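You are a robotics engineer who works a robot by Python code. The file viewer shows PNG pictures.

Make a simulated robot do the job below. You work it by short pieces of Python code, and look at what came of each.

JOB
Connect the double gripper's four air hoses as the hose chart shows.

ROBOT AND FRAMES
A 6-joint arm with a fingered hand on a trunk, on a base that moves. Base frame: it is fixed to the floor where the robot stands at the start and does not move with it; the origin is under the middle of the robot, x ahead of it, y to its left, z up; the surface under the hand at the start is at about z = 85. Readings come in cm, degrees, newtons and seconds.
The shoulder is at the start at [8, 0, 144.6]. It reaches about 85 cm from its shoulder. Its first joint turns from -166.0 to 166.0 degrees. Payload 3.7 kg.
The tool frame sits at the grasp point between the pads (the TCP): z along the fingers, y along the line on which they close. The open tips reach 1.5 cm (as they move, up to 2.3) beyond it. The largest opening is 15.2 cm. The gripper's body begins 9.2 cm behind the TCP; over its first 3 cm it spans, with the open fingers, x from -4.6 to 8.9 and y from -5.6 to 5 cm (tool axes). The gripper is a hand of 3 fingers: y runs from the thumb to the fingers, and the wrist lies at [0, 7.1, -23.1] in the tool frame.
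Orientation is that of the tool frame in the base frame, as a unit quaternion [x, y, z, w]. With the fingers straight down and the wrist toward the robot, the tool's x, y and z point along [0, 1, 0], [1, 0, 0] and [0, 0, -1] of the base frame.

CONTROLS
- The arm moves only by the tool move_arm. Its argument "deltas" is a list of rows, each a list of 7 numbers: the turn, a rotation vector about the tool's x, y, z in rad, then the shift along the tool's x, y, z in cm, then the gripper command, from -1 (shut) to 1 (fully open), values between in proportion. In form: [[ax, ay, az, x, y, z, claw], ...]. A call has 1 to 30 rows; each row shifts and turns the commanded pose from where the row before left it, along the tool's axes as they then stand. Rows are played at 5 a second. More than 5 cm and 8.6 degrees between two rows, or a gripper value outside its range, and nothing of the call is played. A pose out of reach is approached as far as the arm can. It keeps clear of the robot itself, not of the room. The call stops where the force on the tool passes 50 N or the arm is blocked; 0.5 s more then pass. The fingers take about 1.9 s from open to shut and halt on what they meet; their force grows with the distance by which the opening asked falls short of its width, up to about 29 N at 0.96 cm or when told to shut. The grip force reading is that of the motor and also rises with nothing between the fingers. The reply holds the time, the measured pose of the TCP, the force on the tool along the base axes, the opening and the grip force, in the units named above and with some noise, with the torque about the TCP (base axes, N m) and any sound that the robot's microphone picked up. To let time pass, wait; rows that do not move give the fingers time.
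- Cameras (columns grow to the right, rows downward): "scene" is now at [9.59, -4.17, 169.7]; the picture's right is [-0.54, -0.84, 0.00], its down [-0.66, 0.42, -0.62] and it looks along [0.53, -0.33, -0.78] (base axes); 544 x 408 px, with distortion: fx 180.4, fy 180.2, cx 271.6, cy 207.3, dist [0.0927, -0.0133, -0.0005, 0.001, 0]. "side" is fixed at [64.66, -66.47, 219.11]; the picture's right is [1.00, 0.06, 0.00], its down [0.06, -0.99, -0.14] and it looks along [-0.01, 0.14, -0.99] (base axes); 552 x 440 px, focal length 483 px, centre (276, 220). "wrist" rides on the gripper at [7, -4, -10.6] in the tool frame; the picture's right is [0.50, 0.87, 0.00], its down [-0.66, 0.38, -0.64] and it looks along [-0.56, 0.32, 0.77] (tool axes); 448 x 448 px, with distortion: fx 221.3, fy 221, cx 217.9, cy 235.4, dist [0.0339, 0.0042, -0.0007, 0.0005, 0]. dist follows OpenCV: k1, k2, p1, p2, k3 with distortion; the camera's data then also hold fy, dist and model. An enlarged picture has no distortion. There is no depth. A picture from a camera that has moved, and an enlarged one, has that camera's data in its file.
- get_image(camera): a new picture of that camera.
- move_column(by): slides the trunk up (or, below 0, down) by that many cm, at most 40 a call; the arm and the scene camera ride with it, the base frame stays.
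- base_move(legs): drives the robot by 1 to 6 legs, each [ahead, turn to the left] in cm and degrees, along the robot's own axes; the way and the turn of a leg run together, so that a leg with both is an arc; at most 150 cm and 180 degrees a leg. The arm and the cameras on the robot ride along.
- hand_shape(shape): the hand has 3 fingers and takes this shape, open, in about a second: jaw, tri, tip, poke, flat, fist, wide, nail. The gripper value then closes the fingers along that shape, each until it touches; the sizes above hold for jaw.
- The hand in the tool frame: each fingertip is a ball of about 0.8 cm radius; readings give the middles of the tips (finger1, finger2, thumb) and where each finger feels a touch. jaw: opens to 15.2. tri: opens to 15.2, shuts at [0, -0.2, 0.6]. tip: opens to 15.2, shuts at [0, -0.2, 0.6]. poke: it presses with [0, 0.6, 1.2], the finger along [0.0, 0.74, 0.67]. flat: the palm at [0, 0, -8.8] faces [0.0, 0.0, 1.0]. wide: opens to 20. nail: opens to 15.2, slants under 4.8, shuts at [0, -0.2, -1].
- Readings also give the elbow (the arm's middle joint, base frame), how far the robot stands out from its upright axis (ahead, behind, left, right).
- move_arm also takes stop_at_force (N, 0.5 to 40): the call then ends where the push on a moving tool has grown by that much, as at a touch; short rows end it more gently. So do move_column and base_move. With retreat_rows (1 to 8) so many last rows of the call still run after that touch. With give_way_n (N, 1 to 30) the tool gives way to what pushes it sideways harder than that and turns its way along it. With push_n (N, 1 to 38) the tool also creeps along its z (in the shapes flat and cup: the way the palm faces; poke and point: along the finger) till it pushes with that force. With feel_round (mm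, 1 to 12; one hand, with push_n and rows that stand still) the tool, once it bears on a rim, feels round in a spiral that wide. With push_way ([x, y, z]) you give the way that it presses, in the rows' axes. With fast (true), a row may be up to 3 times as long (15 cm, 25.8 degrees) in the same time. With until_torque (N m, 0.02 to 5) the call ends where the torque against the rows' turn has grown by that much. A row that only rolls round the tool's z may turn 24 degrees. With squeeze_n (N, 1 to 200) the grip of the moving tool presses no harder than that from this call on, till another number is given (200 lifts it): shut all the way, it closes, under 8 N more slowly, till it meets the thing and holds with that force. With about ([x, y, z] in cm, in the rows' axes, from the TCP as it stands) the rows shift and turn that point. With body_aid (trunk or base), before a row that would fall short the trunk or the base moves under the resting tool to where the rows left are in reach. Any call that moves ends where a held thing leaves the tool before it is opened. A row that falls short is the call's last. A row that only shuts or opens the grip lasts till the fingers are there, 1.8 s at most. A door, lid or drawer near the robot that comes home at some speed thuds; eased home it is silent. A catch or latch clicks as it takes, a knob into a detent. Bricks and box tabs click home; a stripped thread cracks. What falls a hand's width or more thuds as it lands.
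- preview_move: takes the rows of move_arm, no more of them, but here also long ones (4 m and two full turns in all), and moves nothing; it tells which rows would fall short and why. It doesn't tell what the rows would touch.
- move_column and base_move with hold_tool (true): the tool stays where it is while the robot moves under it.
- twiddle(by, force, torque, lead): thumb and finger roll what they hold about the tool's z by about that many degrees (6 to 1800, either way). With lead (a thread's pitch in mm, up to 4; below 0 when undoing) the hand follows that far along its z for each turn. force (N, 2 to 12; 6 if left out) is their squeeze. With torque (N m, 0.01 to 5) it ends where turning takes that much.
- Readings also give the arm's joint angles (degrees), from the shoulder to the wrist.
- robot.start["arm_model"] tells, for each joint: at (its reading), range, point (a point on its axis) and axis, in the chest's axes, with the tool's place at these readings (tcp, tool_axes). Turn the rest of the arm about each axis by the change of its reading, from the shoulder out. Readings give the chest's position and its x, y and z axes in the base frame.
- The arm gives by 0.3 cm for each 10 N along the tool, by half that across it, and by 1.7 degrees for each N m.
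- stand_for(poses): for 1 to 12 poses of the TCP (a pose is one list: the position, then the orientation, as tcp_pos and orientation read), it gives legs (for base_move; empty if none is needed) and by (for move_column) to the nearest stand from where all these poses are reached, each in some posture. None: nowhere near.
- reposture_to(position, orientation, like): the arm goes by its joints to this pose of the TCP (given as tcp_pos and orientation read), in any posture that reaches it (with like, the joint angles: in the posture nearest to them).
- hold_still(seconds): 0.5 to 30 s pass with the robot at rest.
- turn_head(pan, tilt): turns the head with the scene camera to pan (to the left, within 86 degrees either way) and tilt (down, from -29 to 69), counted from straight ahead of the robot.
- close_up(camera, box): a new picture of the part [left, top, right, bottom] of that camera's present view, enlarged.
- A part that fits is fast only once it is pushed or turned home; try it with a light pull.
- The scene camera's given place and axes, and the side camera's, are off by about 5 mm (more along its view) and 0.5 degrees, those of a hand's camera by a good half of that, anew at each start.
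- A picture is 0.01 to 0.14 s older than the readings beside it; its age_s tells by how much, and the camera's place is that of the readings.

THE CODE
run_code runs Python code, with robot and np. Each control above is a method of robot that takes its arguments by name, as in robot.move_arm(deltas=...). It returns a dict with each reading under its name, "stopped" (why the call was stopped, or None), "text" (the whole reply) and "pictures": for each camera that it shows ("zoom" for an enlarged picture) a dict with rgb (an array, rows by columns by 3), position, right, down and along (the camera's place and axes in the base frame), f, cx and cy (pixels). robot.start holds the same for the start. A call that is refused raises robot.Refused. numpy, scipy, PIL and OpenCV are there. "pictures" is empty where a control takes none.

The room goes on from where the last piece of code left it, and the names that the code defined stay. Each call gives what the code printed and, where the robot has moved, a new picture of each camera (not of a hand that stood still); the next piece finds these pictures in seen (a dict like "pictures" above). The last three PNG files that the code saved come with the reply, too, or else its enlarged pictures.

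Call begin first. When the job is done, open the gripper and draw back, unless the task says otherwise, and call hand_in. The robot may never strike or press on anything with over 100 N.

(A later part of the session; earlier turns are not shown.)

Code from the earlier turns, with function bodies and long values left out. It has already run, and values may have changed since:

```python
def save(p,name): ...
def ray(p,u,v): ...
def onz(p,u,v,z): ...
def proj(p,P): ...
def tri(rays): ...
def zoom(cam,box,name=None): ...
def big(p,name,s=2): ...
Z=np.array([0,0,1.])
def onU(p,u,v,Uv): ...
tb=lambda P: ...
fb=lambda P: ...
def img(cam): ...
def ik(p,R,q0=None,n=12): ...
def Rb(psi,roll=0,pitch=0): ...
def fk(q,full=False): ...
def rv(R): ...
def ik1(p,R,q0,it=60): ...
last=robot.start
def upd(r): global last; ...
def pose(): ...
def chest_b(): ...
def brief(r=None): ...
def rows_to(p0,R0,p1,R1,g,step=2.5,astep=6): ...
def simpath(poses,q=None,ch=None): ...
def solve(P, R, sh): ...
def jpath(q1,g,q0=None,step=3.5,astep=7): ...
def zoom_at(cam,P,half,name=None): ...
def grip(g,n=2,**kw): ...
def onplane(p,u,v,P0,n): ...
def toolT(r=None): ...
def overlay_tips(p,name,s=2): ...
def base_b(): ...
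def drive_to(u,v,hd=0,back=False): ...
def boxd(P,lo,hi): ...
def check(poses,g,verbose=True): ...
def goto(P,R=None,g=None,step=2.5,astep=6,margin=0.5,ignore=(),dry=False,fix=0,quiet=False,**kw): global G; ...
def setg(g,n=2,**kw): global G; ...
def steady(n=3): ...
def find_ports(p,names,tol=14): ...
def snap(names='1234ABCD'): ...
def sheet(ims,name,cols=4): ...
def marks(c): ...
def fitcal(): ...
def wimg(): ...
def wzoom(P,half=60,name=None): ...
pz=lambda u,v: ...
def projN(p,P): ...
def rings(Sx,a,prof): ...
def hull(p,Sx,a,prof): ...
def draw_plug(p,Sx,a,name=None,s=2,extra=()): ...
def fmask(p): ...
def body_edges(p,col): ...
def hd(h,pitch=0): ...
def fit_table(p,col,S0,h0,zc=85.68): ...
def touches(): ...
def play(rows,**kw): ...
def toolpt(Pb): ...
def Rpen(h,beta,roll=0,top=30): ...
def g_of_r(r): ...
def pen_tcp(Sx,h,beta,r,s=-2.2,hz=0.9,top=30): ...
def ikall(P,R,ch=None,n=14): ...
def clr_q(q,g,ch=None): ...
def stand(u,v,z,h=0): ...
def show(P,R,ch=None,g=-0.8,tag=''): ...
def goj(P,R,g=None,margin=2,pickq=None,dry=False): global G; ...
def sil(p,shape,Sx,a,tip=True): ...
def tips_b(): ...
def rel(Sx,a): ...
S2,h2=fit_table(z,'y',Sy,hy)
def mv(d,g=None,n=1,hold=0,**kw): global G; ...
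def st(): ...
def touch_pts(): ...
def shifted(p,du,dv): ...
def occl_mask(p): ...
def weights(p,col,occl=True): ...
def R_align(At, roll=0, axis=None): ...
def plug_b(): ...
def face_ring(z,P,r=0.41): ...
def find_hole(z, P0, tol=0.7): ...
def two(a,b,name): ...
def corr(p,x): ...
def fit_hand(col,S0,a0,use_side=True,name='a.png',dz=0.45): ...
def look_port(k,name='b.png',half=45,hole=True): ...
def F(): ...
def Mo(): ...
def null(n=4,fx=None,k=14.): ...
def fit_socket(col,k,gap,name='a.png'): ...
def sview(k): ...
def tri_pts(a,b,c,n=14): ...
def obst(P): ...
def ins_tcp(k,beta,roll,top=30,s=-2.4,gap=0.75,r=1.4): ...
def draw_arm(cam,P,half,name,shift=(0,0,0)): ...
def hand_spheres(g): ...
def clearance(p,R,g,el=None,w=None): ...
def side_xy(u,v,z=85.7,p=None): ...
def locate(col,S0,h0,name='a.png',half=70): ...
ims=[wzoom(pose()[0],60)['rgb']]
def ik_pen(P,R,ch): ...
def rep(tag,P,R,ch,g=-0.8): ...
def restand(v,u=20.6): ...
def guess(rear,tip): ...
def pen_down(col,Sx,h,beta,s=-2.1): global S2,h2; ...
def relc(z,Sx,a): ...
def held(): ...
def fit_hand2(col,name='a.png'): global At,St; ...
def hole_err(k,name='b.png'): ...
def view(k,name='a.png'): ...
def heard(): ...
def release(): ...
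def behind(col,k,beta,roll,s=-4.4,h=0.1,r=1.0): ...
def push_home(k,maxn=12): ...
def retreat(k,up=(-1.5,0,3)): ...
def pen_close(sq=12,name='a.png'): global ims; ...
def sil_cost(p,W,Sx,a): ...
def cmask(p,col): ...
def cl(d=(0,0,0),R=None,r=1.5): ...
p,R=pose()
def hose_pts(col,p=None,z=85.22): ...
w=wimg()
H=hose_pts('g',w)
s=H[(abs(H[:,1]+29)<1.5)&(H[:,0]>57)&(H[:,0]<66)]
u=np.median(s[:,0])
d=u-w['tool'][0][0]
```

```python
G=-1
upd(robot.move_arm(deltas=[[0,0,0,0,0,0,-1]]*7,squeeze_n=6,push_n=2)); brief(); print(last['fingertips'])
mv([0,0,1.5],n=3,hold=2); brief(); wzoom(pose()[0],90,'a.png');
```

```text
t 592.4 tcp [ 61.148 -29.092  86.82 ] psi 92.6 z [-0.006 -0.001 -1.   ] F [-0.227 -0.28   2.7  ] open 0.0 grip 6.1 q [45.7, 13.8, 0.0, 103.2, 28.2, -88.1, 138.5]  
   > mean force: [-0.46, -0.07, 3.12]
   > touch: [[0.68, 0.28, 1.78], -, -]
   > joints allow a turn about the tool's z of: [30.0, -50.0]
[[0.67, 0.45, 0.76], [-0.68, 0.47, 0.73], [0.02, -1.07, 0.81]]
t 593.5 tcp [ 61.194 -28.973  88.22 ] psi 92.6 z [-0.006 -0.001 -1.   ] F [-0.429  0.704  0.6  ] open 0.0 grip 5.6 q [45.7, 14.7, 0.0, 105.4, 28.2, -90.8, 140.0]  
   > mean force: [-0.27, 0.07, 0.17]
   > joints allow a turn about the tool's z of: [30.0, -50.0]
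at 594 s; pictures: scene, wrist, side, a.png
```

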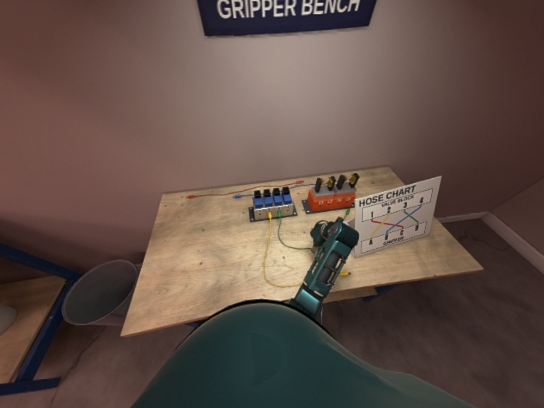

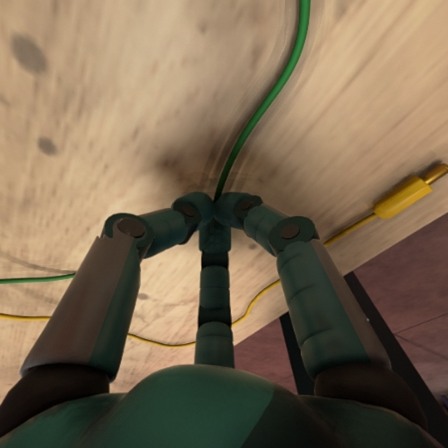

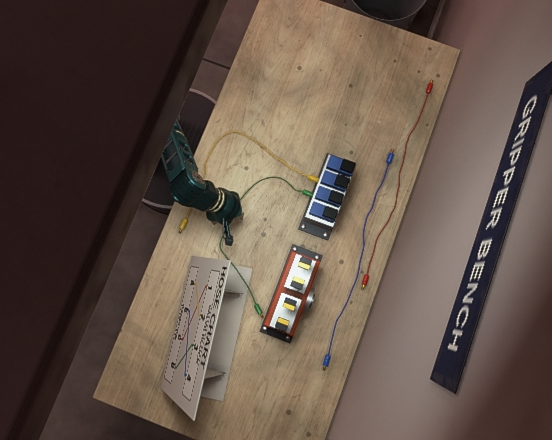

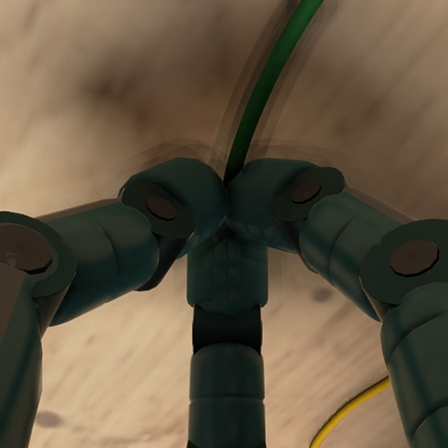

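```python
mv([0,0,-1.6],n=12,stop_at_force=2); print(last['stopped'],pose()[0],F(),touch_pts())
p,R=pose(); d=R.T@np.array([-0.1,0.8,0]); 
upd(robot.move_arm(deltas=[[0,0,0,float(d[0]),float(d[1]),0,-1]]*6,push_n=2)); brief()
wzoom(pose()[0],90,'a.png');
```

```text
None [ 61.151 -29.102  86.82 ] [ 0.149 -0.477  1.9  ] [[0.69, 0.22, 1.68], None, None]
t 597.8 tcp [ 60.655 -24.281  86.86 ] psi 92.4 z [-0.003 -0.005 -1.   ] F [-0.102 -0.346  3.2  ] open 0.0 grip 6.4 q [40.5, 8.1, 0.0, 111.1, 25.5, -88.0, 143.5]  
   > touch: [[0.71, 0.33, 1.78], -, -]
   > joints allow a turn about the tool's z of: [20.0, -50.0]
at 598 s; pictures: scene, wrist, side, a.png
```

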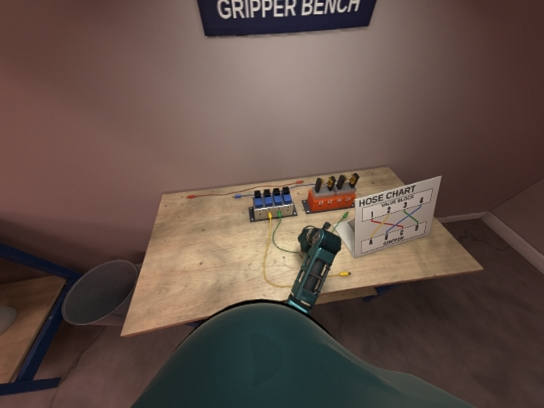

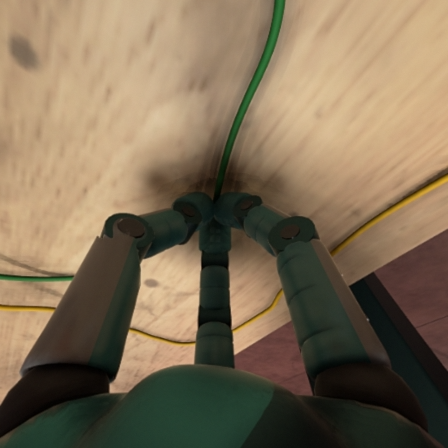

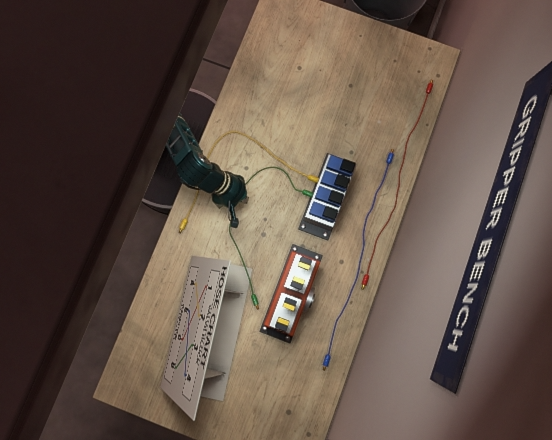

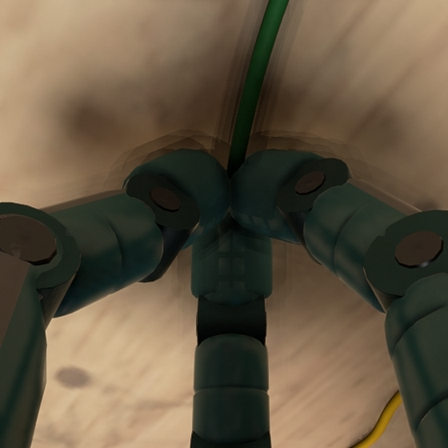

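```python
p,R=pose(); d=R.T@np.array([-0.15,0.9,0]); 
goto(p+[-2,11,0],dry=True)
upd(robot.move_arm(deltas=[[0,0,0.015,float(d[0]),float(d[1]),0,-1]]*13,push_n=2)); brief()
mv([0,0,4],n=3,hold=1)
zoom_at('side',[66,-28,86],80,'c.png');
```

```text
check: ikerr 0.00 qend [ 24.  -4.   0. 126.  16. -85. 158.] {'table': (0.5, 8)}
t 600.8 tcp [ 59.828 -12.546  86.75 ] psi 80.9 z [-0.004 -0.007 -1.   ] F [-0.365 -0.847  2.   ] open 0.0 grip 6.5 q [18.3, -3.5, 0.0, 125.0, 5.3, -82.0, 172.2]  
   > touch: [[0.66, 0.47, 1.82], -, -]
   > joints allow a turn about the tool's z of: [0.0, -70.0]
at 602 s; pictures: scene, wrist, side, c.png
```

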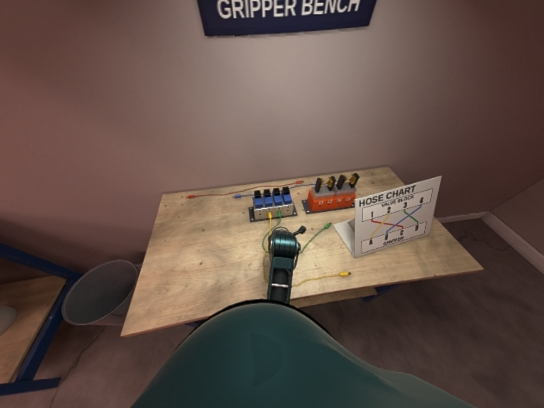

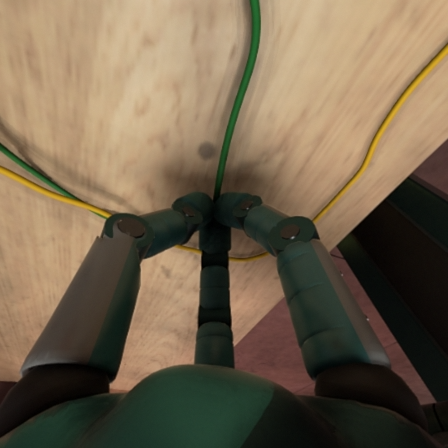

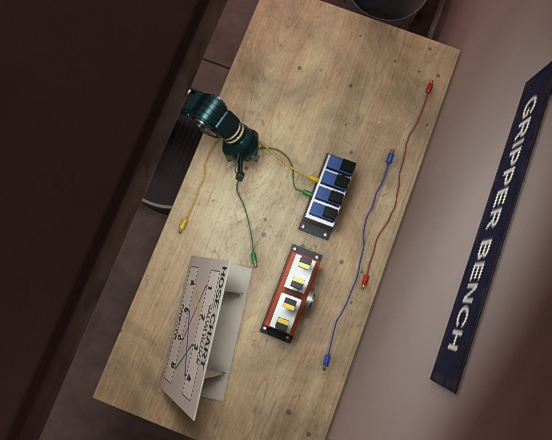

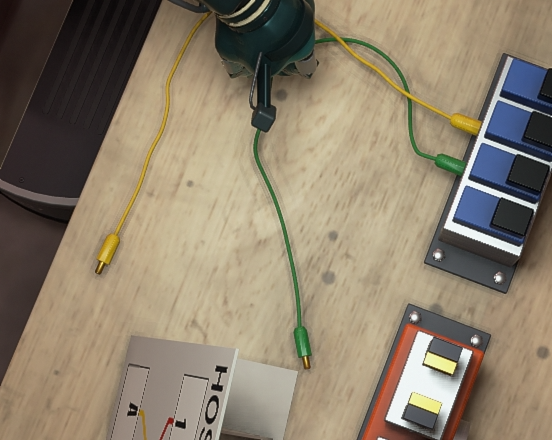

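```python
Sx,h=guess((254,254),(255.5,267))
Ph=pen_tcp(Sx,h,45,1.9,-2.15)+[0,0,6]
show(Ph,Rpen(h,45)); show(Ph-[0,0,6],Rpen(h,45))
goj(Ph,Rpen(h,45),g=g_of_r(2.9),dry=True)
```

```text
guess [ 73.094 -39.132  85.68 ] -62.43917598571904
 [ 38.  21.   0.  97.  22. -84.  75.] {}
 [ 38.  18.   0.  87.  23. -73.  71.] {'table': (0.2, 8)}
  goj [ 38.  21.   0.  97.  22. -84.  75.] {'table': (3.0, 4), 'grip': (6.4, 9), 'chart': (7.2, 2)}
at 602 s; pictures: none, as the robot has not moved
```

```python
mv([0,0,3],n=2,squeeze_n=200)
goj(Ph,Rpen(h,45),g=g_of_r(2.9))
Sx,h=locate('g',Sx,h,'a.png')
pen_down('g',Sx,h,46,s=-2.1); print(last['fingertips'],pose()[0])
```

```text
t 602.7 tcp [ 59.61  -12.688  92.15 ] psi 81.4 z [-0.001 -0.004 -1.   ] F [0.144 0.883 0.4  ] open 0.0 grip 29.5 q [19.0, 1.3, 0.0, 133.1, 6.3, -94.9, 172.6]  
   > out of reach, approached as far as the arm can: row 2 (row 2: joint 6 at its end (1 is at the shoulder); short by 1.6 cm and 0.0 degrees)
   > joints allow a turn about the tool's z of: [0.0, -50.0]
Traceback (most recent call last):
  File "code110", line 1, in <module>
    mv([0,0,3],n=2,squeeze_n=200)
    ~~^^^^^^^^^^^^^^^^^^^^^^^^^^^
  File "code38", line 6, in mv
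    return play([row]*n+[[0,0,0,0,0,0,float(G)]]*hold,**kw)
  File "code27", line 6, in play
    brief(); raise RuntimeError('fell short')
             ^^^^^^^^^^^^^^^^^^^^^^^^^^^^^^^^
RuntimeError: fell short
at 603 s; pictures: scene, wrist, side
```

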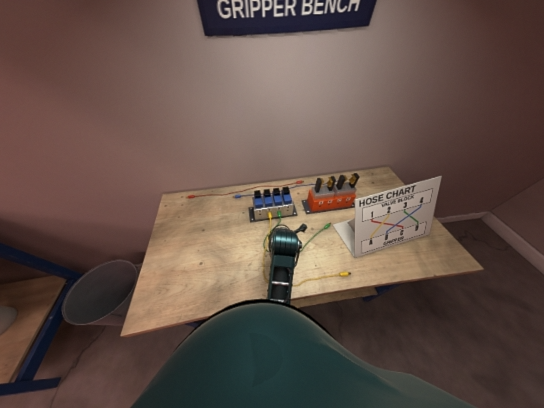

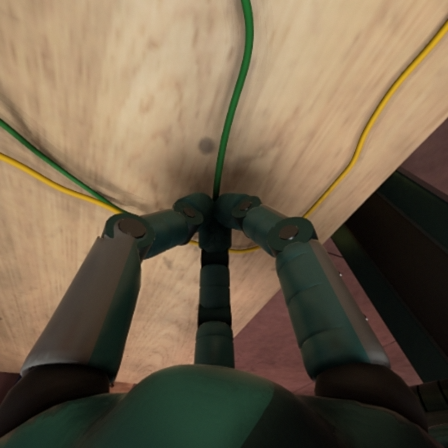

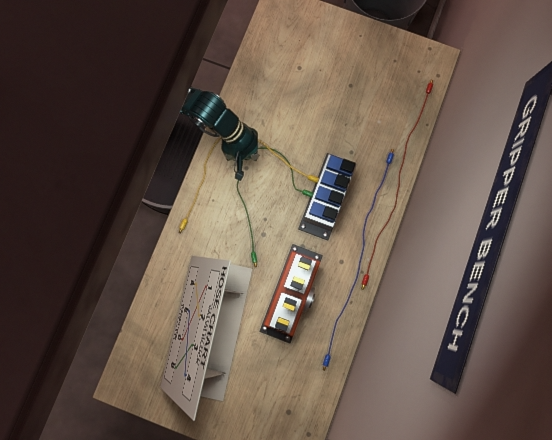

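```python
goj(Ph+[0,0,1],Rpen(h,45),g=g_of_r(2.9))
Sx,h=locate('g',Sx,h,'a.png')
pen_down('g',Sx,h,46,s=-2.1); print(last['fingertips'],pose()[0])
```

```text
goj [ 38.  21.   0.  98.  22. -86.  76.] {'table': (4.4, 4), 'grip': (6.4, 9), 'chart': (6.7, 2)}
t 605.7 tcp [ 72.456 -37.322  94.05 ] psi 156.6 z [ 0.324 -0.627 -0.708] F [0.573 0.178 0.7  ] open 4.19 grip 0.1 q [38.0, 21.8, 0.0, 97.8, 22.0, -86.0, 76.2]  
   > joints allow a turn about the tool's z of: [80.0, -60.0]
plug shoulder [ 75.263 -40.758  85.68 ] heading -47.3 fill 0.48
plug shoulder [ 75.457 -40.858  85.68 ] heading -49.8 fill 0.55
plug shoulder [ 75.372 -40.762  85.68 ] heading -49.9 fill 0.83
stopped
plug shoulder [ 75.307 -40.689  85.68 ] heading -49.4 fill 0.91
tips rel [[0.36, -0.15, 2.79], [-2.2, -2.24, 0.32], [-2.28, 1.92, 0.34]] [None, [-1.91, 0.88, 1.51], [-0.45, -2.59, 1.55]] [0.482 1.48  1.51 ]
[[2.08, 1.19, 0.63], [-2.04, 1.24, 0.64], [-0.02, -2.39, 0.57]] [ 74.058 -39.337  87.27 ]
at 612 s; pictures: scene, wrist, side, a.png
```

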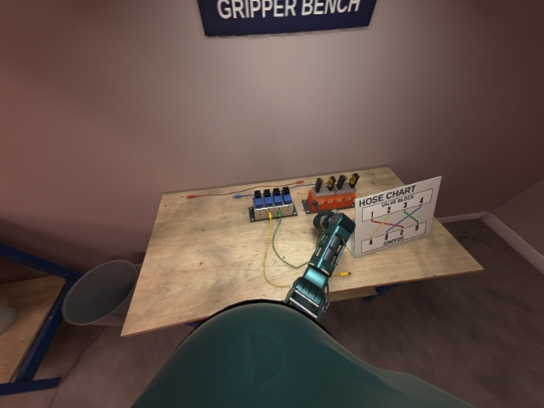

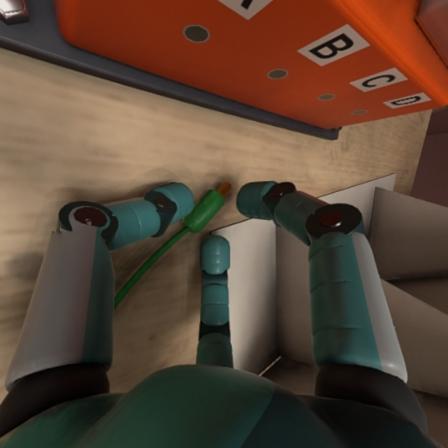

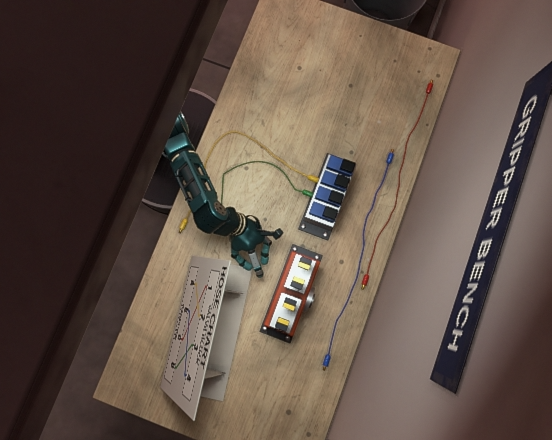

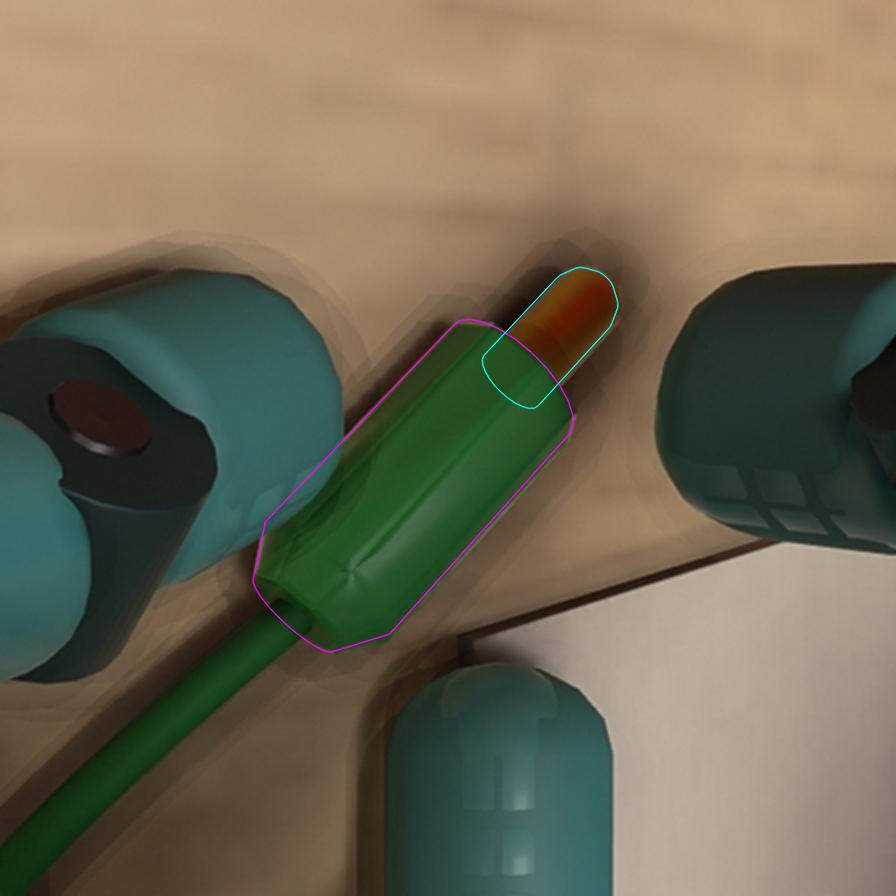

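```python
def lg(tag=''):
    T=np.array(last['fingertips']); print(tag,'r',np.hypot(T[:,0],T[:,1]).round(2),'z',T[:,2],'open',last['opening'],'grip',last['grip_force'],'F',F().round(1),touch_pts())
    ims.append(wzoom(pose()[0]+pose()[1]@[0,0,1.2],50)['rgb'])
ims=[]
l=np.cross(Z,hd(h2))
mv(0.16*l+[0,0,0.2]+0.1*hd(h2),hold=1); lg()
mv([0,0,0],g_of_r(1.95),hold=3); lg()
mv([0,0,-0.7],n=7,stop_at_force=3); steady(1); lg(str(last['stopped'])); print(rel(S2,hd(h2)).round(2))
mv([0,0,-0.1],g_of_r(1.7),hold=3); lg(); print(rel(S2,hd(h2)).round(2))
sheet(ims,'a.png',4)
```

```text
r [2.4  2.4  2.39] z [0.63 0.73 0.57] open 3.13 grip 0.0 F [-0.1  0.4 -0.5] [None, None, None]
 r [1.95 2.   1.86] z [0.59 0.61 0.55] open 2.38 grip 0.0 F [ 0.1 -0.1 -0.2] [None, None, None]
None r [1.95 2.   1.86] z [0.59 0.61 0.55] open 2.2 grip 0.1 F [-0.7 -0.   2. ] [None, None, [-0.48, -2.07, 1.61]]
[[ 0.15  0.    2.39]
 [-1.95 -1.73  0.34]
 [-1.97  1.61  0.41]]
 r [1.33 1.63 1.75] z [0.34 0.46 0.63] open 1.94 grip 3.2 F [-0.2  0.1  0.3] [None, [-1.03, 0.11, 0.57], [-0.43, -1.15, 0.66]]
[[-0.41  0.05  2.03]
 [-1.95 -1.3   0.38]
 [-1.8   1.56  0.29]]
at 619 s; pictures: scene, wrist, side, a.png
```

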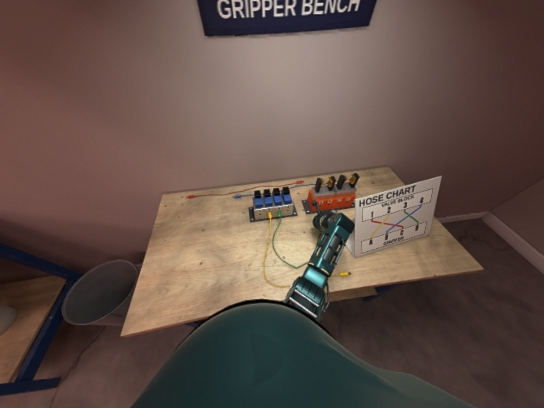

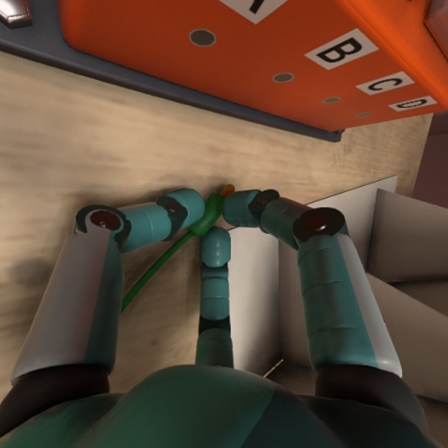

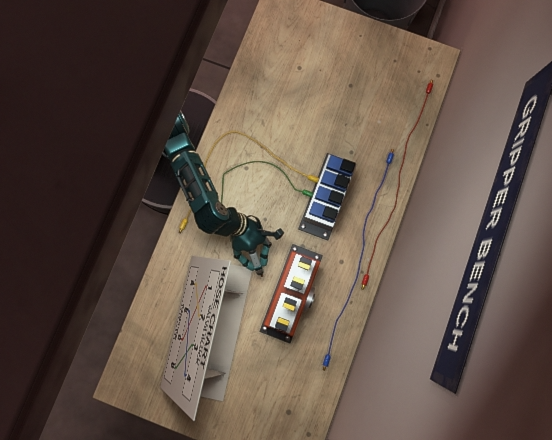

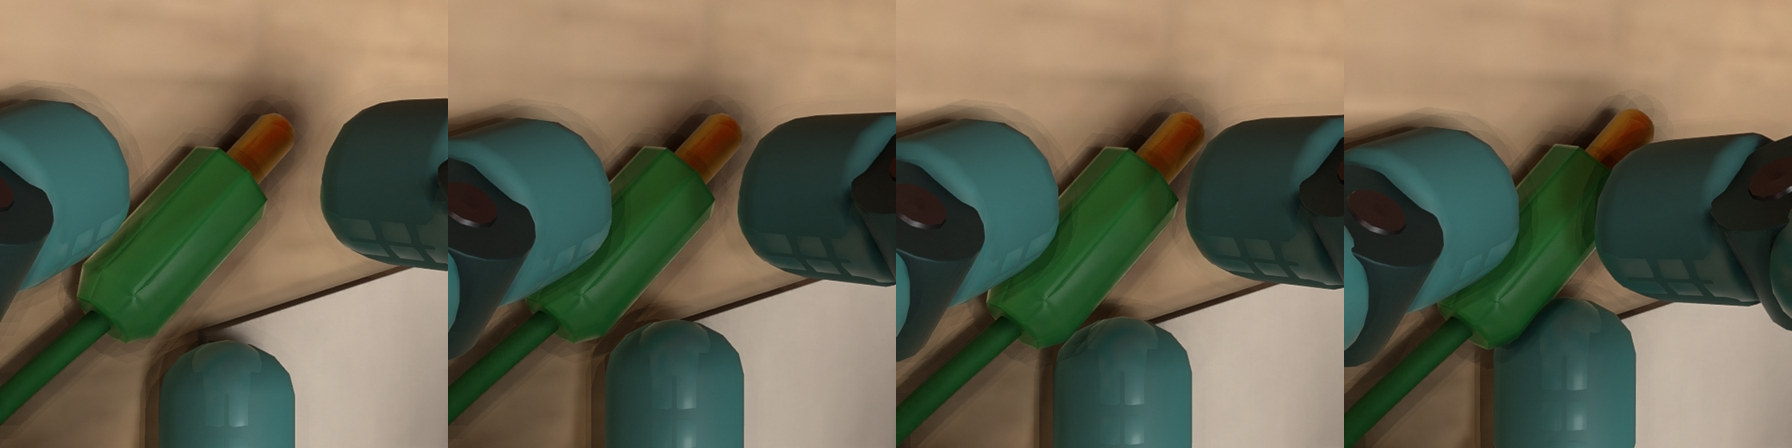

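```python
def lg(tag='',pic=True):
    T=np.array(last['fingertips']); t=touch_pts(); sep=np.linalg.norm(np.subtract(t[1],t[2])) if t[1] and t[2] else 0
    print(tag,'r',np.hypot(T[:,0],T[:,1]).round(2),'z',T[:,2],'open',last['opening'],'grip',last['grip_force'],'F',F().round(1),t,'sep %.2f tipsep %.2f'%(sep,np.linalg.norm(T[1]-T[2])))
    if pic: ims.append(wzoom(pose()[0]+pose()[1]@[0,0,1.2],50)['rgb'])
ims=[]
mv([0,0,-0.15],hold=2); lg()
mv([0,0,0],g_of_r(1.53),hold=4); lg()
steady(3); lg()
mv([0,0,1.0],n=4,hold=2); lg()
sheet(ims,'a.png',4)
```

```text
r [1.27 1.63 1.62] z [0.41 0.46 0.43] open 1.83 grip 4.0 F [-0.1  0.4  2.8] [None, [-1.06, 0.12, 0.63], [-0.42, -1.27, 0.73]] sep 1.53 tipsep 2.78
 r [0.93 1.45 1.49] z [0.26 0.48 0.61] open 1.56 grip 4.0 F [-0.3  0.5  3.1] [None, [-1.05, 0.18, 0.58], [-0.25, -1.09, 0.8]] sep 1.52 tipsep 2.58
 r [1.04 1.46 1.49] z [0.4  0.45 0.61] open 1.6 grip 4.0 F [-0.1  0.2  3.9] [None, [-1.15, 0.19, 0.55], [-0.25, -1.11, 0.77]] sep 1.60 tipsep 2.56
 r [1.22 1.54 1.59] z [0.44 0.62 0.56] open 1.51 grip 2.1 F [ 0.  -0.1 -0.1] [None, [-1.19, 0.16, 0.76], [-0.38, -1.0, 0.74]] sep 1.41 tipsep 2.76
at 624 s; pictures: scene, wrist, side, a.png
```

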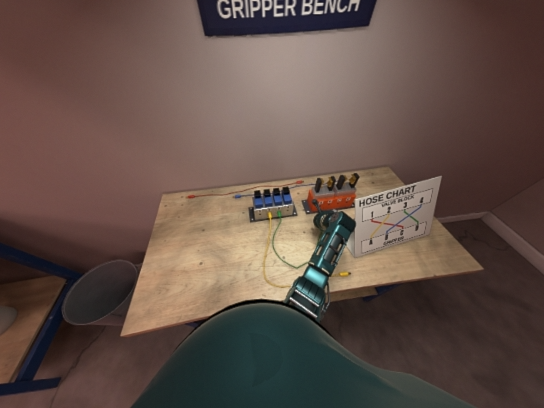

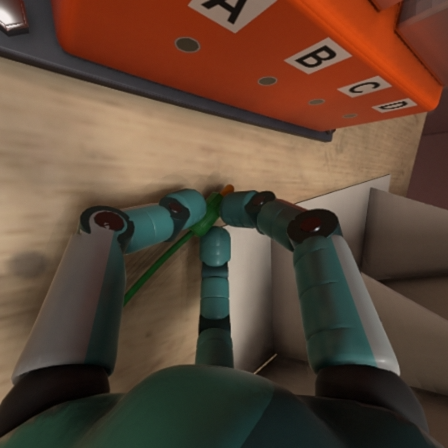

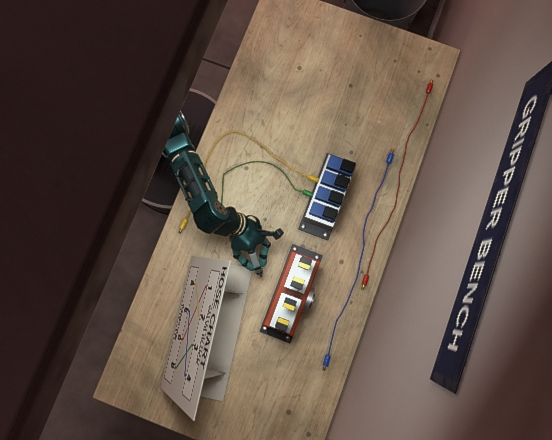

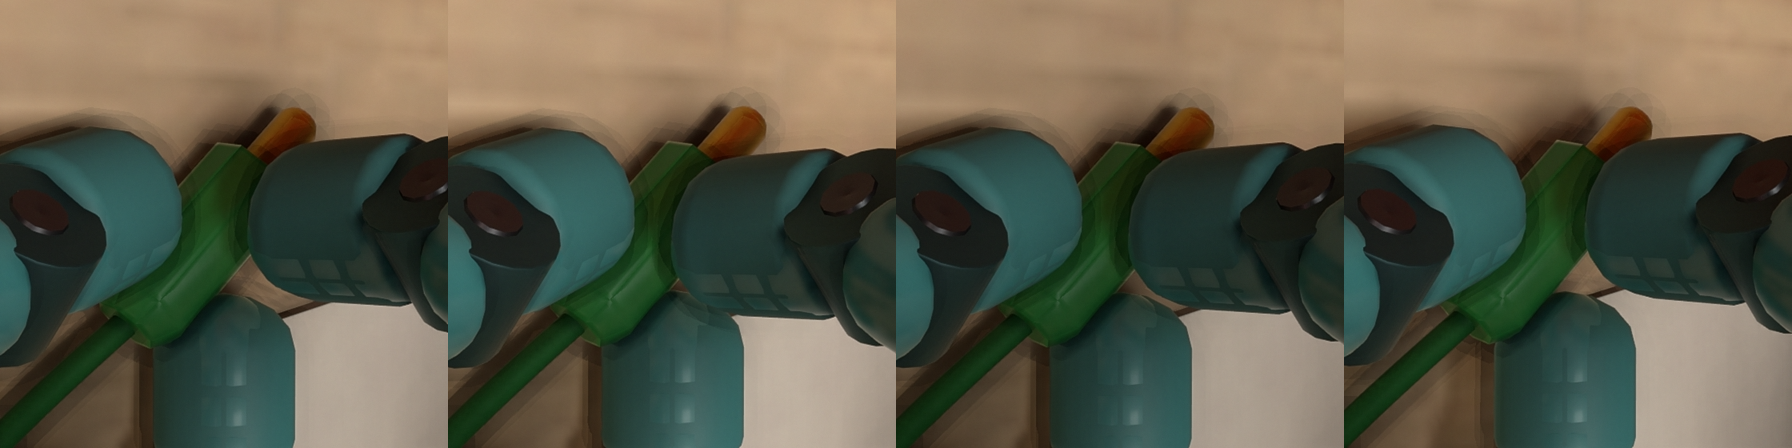

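```python
ims=[]
for r in (1.36,1.2):
    mv([0,0,0],g_of_r(r),hold=4); lg(r); steady(4); lg()
sheet(ims,'a.png',4)
```

```text
1.36 r [1.44 1.38 1.45] z [0.63 0.57 0.61] open 1.18 grip 0.1 F [ 0.  -0.  -0.2] [None, None, None] sep 0.00 tipsep 2.47
 r [1.44 1.38 1.45] z [0.63 0.57 0.61] open 1.18 grip 0.1 F [-0.1 -0.  -0.2] [None, None, None] sep 0.00 tipsep 2.47
1.2 r [1.18 1.2  1.15] z [0.58 0.58 0.62] open 0.8 grip 0.0 F [ 0.1  0.3 -0.1] [None, None, None] sep 0.00 tipsep 2.06
 r [1.18 1.2  1.15] z [0.58 0.58 0.62] open 0.8 grip 0.0 F [ 0.1  0.1 -0.3] [None, None, None] sep 0.00 tipsep 2.06
at 630 s; pictures: scene, wrist, side, a.png
```

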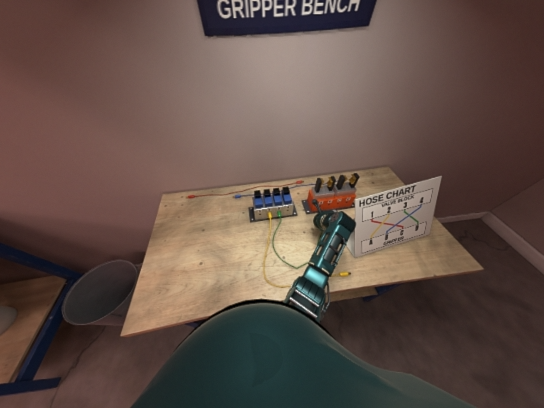

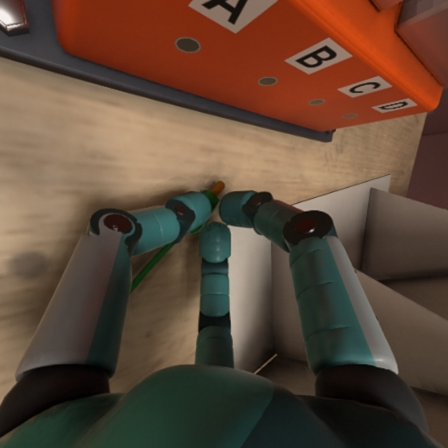

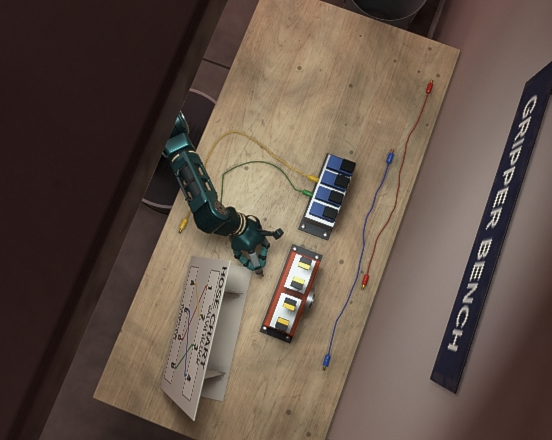

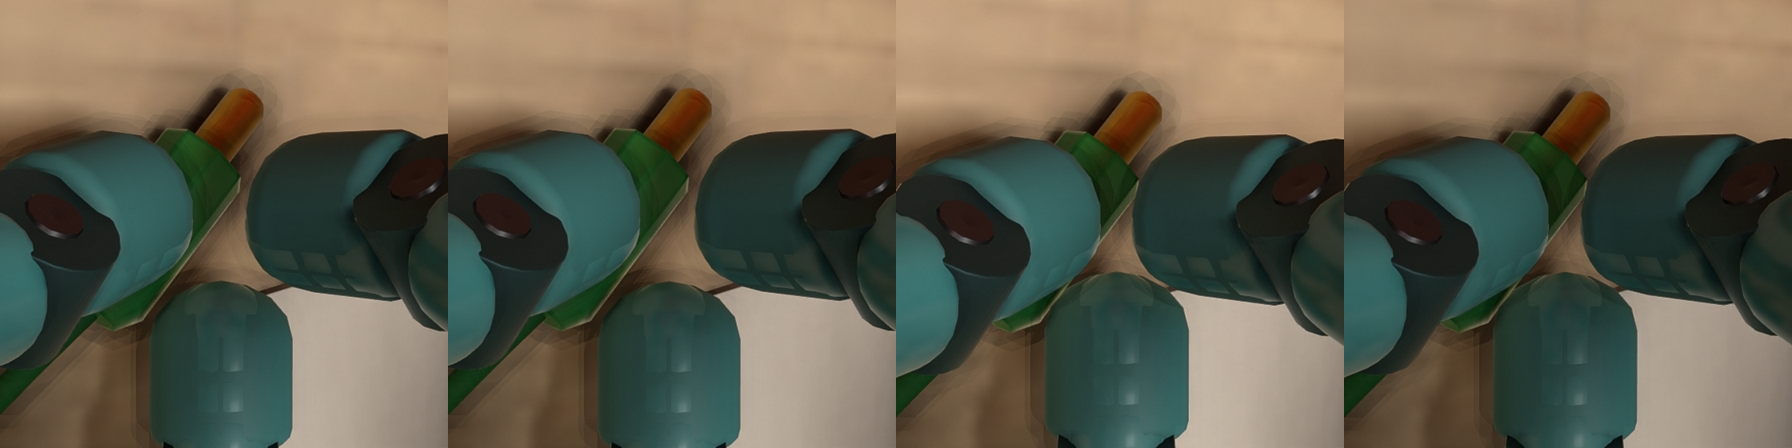

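```python
mv([0,0,2.5],g_of_r(2.9),n=3,hold=1)
Sx,h=locate('g',S2,h2,'a.png')
pen_down('g',Sx,h,40,s=-2.15); ims=[]; lg()
```

```text
plug shoulder [ 75.4   -40.614  85.68 ] heading -44.2 fill 0.78
plug shoulder [ 75.532 -40.725  85.68 ] heading -44.4 fill 0.54
plug shoulder [ 75.483 -40.91   85.68 ] heading -44.5 fill 0.76
stopped
plug shoulder [ 75.561 -40.628  85.68 ] heading -44.3 fill 0.92
tips rel [[0.13, -0.28, 3.07], [-2.14, -2.22, 0.37], [-2.13, 1.86, 0.45]] [None, [-2.44, 0.78, 1.42], None] [0.565 0.574 1.53 ]
 r [2.32 2.39 2.32] z [0.66 0.65 0.61] open 3.07 grip 0.2 F [0.6 0.6 1.5] [None, [-2.44, 0.78, 1.42], None] sep 0.00 tipsep 4.08
at 638 s; pictures: scene, wrist, side, a.png
```

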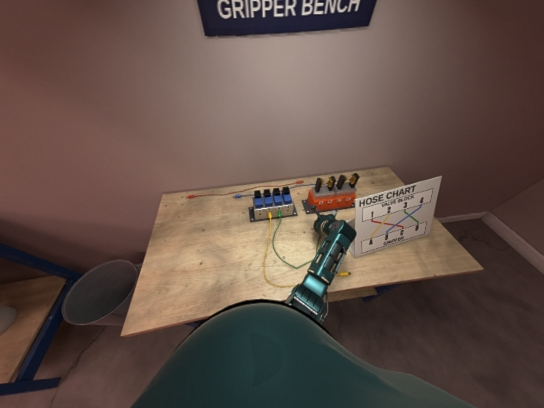

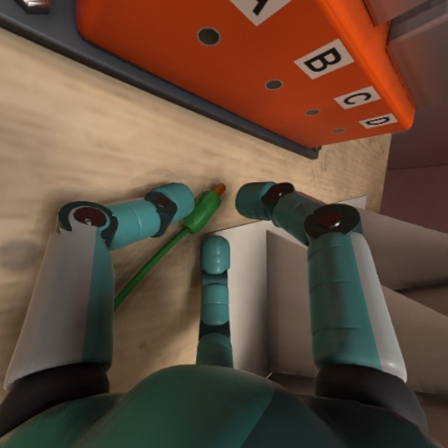

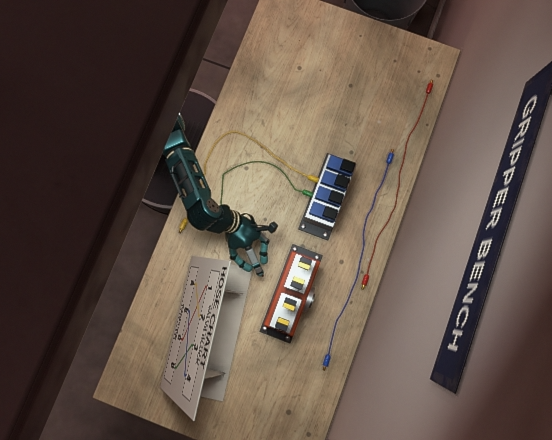

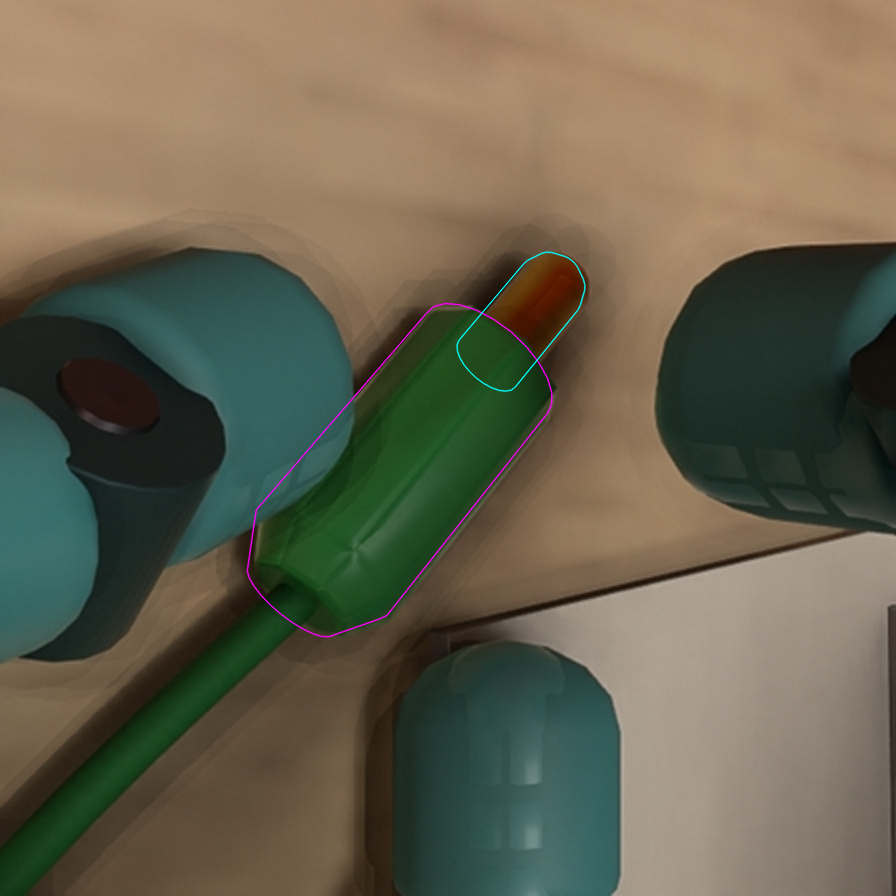

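```python
ims=[]
l=np.cross(Z,hd(h2))
mv(0.2*l+[0,0,0.2],g_of_r(1.95),hold=3)
mv([0,0,-0.75],n=7,stop_at_force=3); steady(1); lg(str(last['stopped']))
mv([0,0,-0.15],-1,hold=7,squeeze_n=5); lg()
mv([0,0,0.9],n=3,hold=2); lg()
steady(4); lg()
sheet(ims,'a.png',4)
```

```text
None r [1.99 1.95 1.95] z [0.6  0.57 0.62] open 2.22 grip 0.0 F [-0.1  0.9  1. ] [None, [-2.07, 0.95, 1.3], [-0.41, -2.12, 1.56]] sep 3.50 tipsep 3.39
 r [0.57 1.59 1.37] z [0.51 0.51 0.63] open 1.03 grip 4.9 F [0.3 0.4 2.1] [[0.14, 0.18, 1.26], [-1.1, 0.27, 0.61], [-0.39, -0.89, 0.71]] sep 1.36 tipsep 2.56
 r [0.57 1.65 1.37] z [0.51 0.48 0.63] open 1.04 grip 3.4 F [-0.4  0.  -0.1] [[-0.07, 0.02, 0.89], [-1.1, 0.28, 0.59], [-0.4, -0.88, 0.75]] sep 1.36 tipsep 2.60
 r [0.57 1.52 1.37] z [0.51 0.59 0.63] open 1.02 grip 3.3 F [ 0.2  0.1 -0.3] [[-0.12, 0.06, 0.94], [-1.06, 0.29, 0.6], [-0.41, -0.93, 0.7]] sep 1.39 tipsep 2.50
at 646 s; pictures: scene, wrist, side, a.png
```

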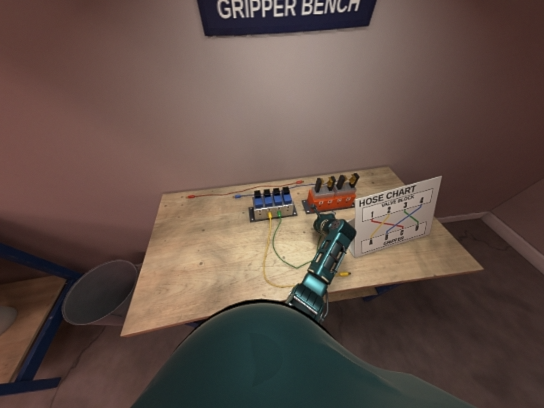

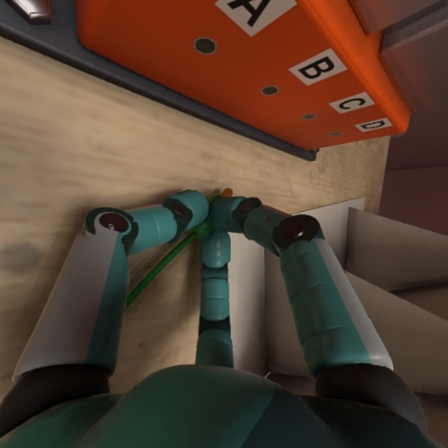

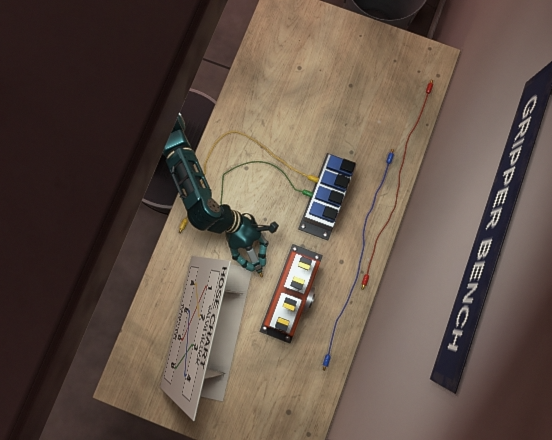

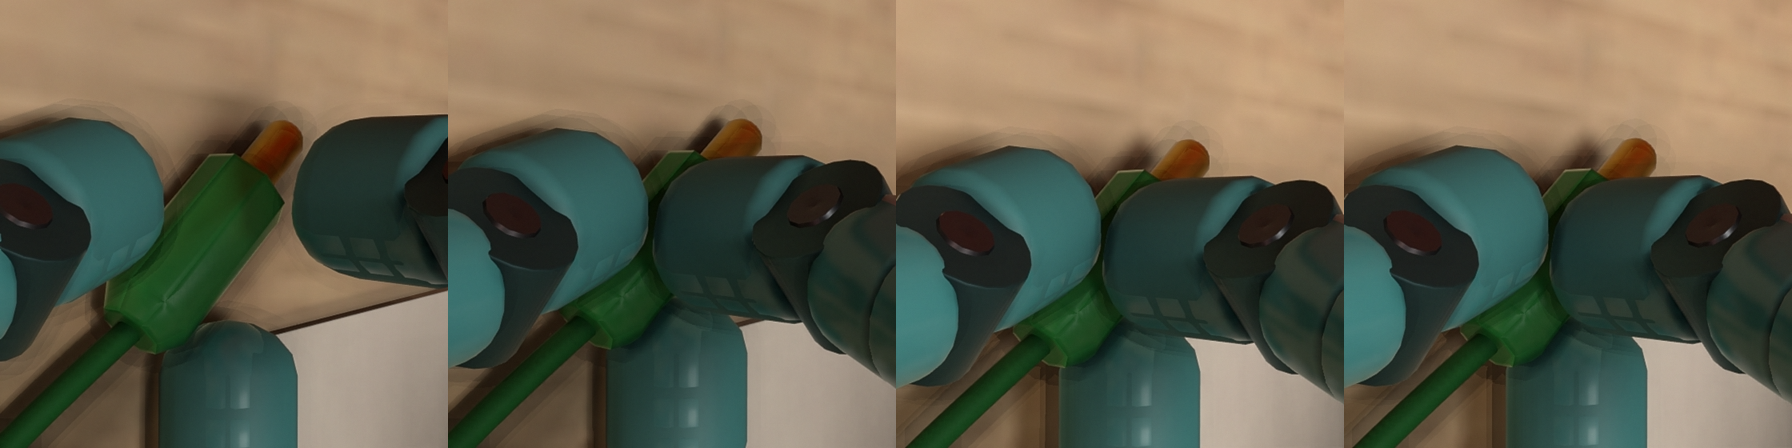

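```python
ims=[]
mv([-0.5,3.5,0],n=5,hold=1); lg()
mv([0,0,0],hold=6,squeeze_n=9); lg()
mv([0,0,0],hold=6,squeeze_n=14); lg()
steady(8); lg()
sheet(ims,'a.png',4)
```

```text
r [0.57 1.52 1.37] z [0.51 0.59 0.63] open 1.02 grip 2.9 F [-0.7 -0.7 -0.1] [[-0.1, 0.06, 0.9], [-1.16, 0.24, 0.62], [-0.43, -0.87, 0.69]] sep 1.33 tipsep 2.50
 r [0.5  1.64 1.25] z [0.41 0.52 0.6 ] open 1.0 grip 5.9 F [ 0.  -0.2 -0. ] [[-0.07, 0.03, 0.87], [-1.16, 0.3, 0.56], [-0.44, -0.86, 0.57]] sep 1.37 tipsep 2.52
 r [0.43 1.49 1.25] z [0.33 0.48 0.6 ] open 0.95 grip 10.2 F [-0.2 -0.1 -0.2] [[-0.07, -0.01, 0.83], [-1.09, 0.33, 0.58], [-0.41, -0.92, 0.73]] sep 1.43 tipsep 2.37
 r [0.43 1.49 1.25] z [0.33 0.48 0.6 ] open 0.95 grip 10.1 F [ 0.4 -0.   0.2] [[-0.03, -0.02, 1.0], [-1.15, 0.23, 0.6], [-0.41, -0.93, 0.71]] sep 1.38 tipsep 2.37
at 655 s; pictures: scene, wrist, side, a.png
```

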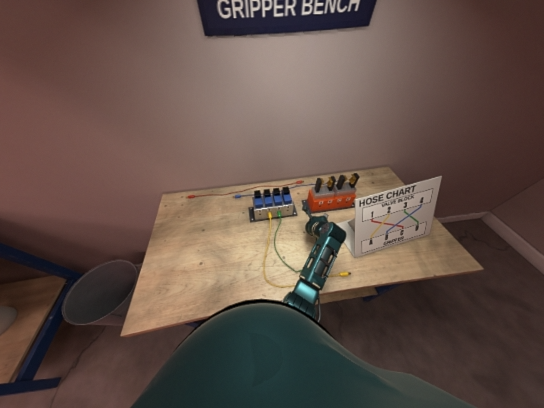

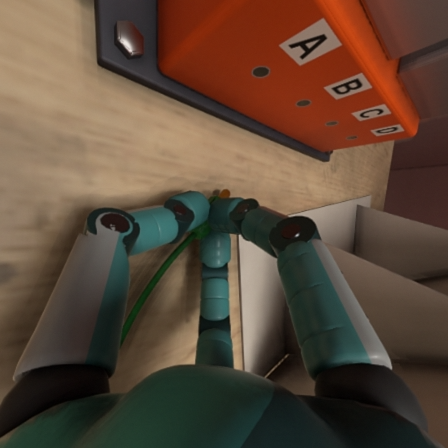

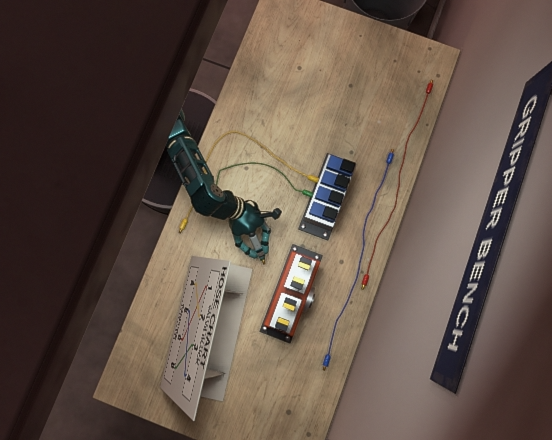

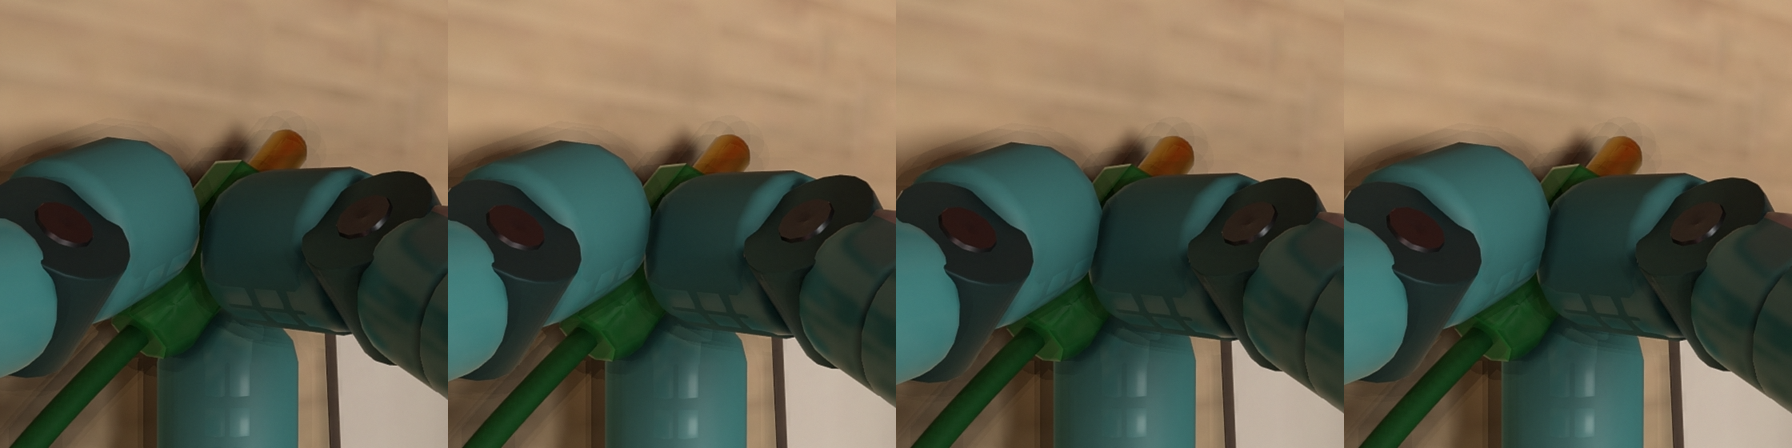

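```python
mv([-0.5,2,3.2],n=4,hold=2); lg(pic=False); steady(1)
At=np.array([0.497,0.287,0.819]); St=np.array([0.05,0.15,2.3])
fit_hand2('g'); print('beta',np.degrees(np.arccos(At[2])))
```

```text
r [0.3  1.49 1.25] z [0.5  0.48 0.6 ] open 0.94 grip 10.8 F [-0.1  0.2 -0.4] [[-0.1, -0.06, 0.95], [-1.04, 0.32, 0.55], [-0.37, -0.96, 0.7]] sep 1.45 tipsep 2.37
in hand: S [ 73.306 -33.941  90.477] heading -27.4 pitch -31.5 tool S [-0.289 -0.067  0.42 ] a [ 0.23  -0.155  0.961] shift [2.213 1.952]
   tips rel [[0.21, -0.13, 0.83], [-0.46, -0.5, -0.19], [0.13, 0.88, -0.02]]
beta 16.080254809343472
at 658 s; pictures: scene, wrist, side, a.png
```

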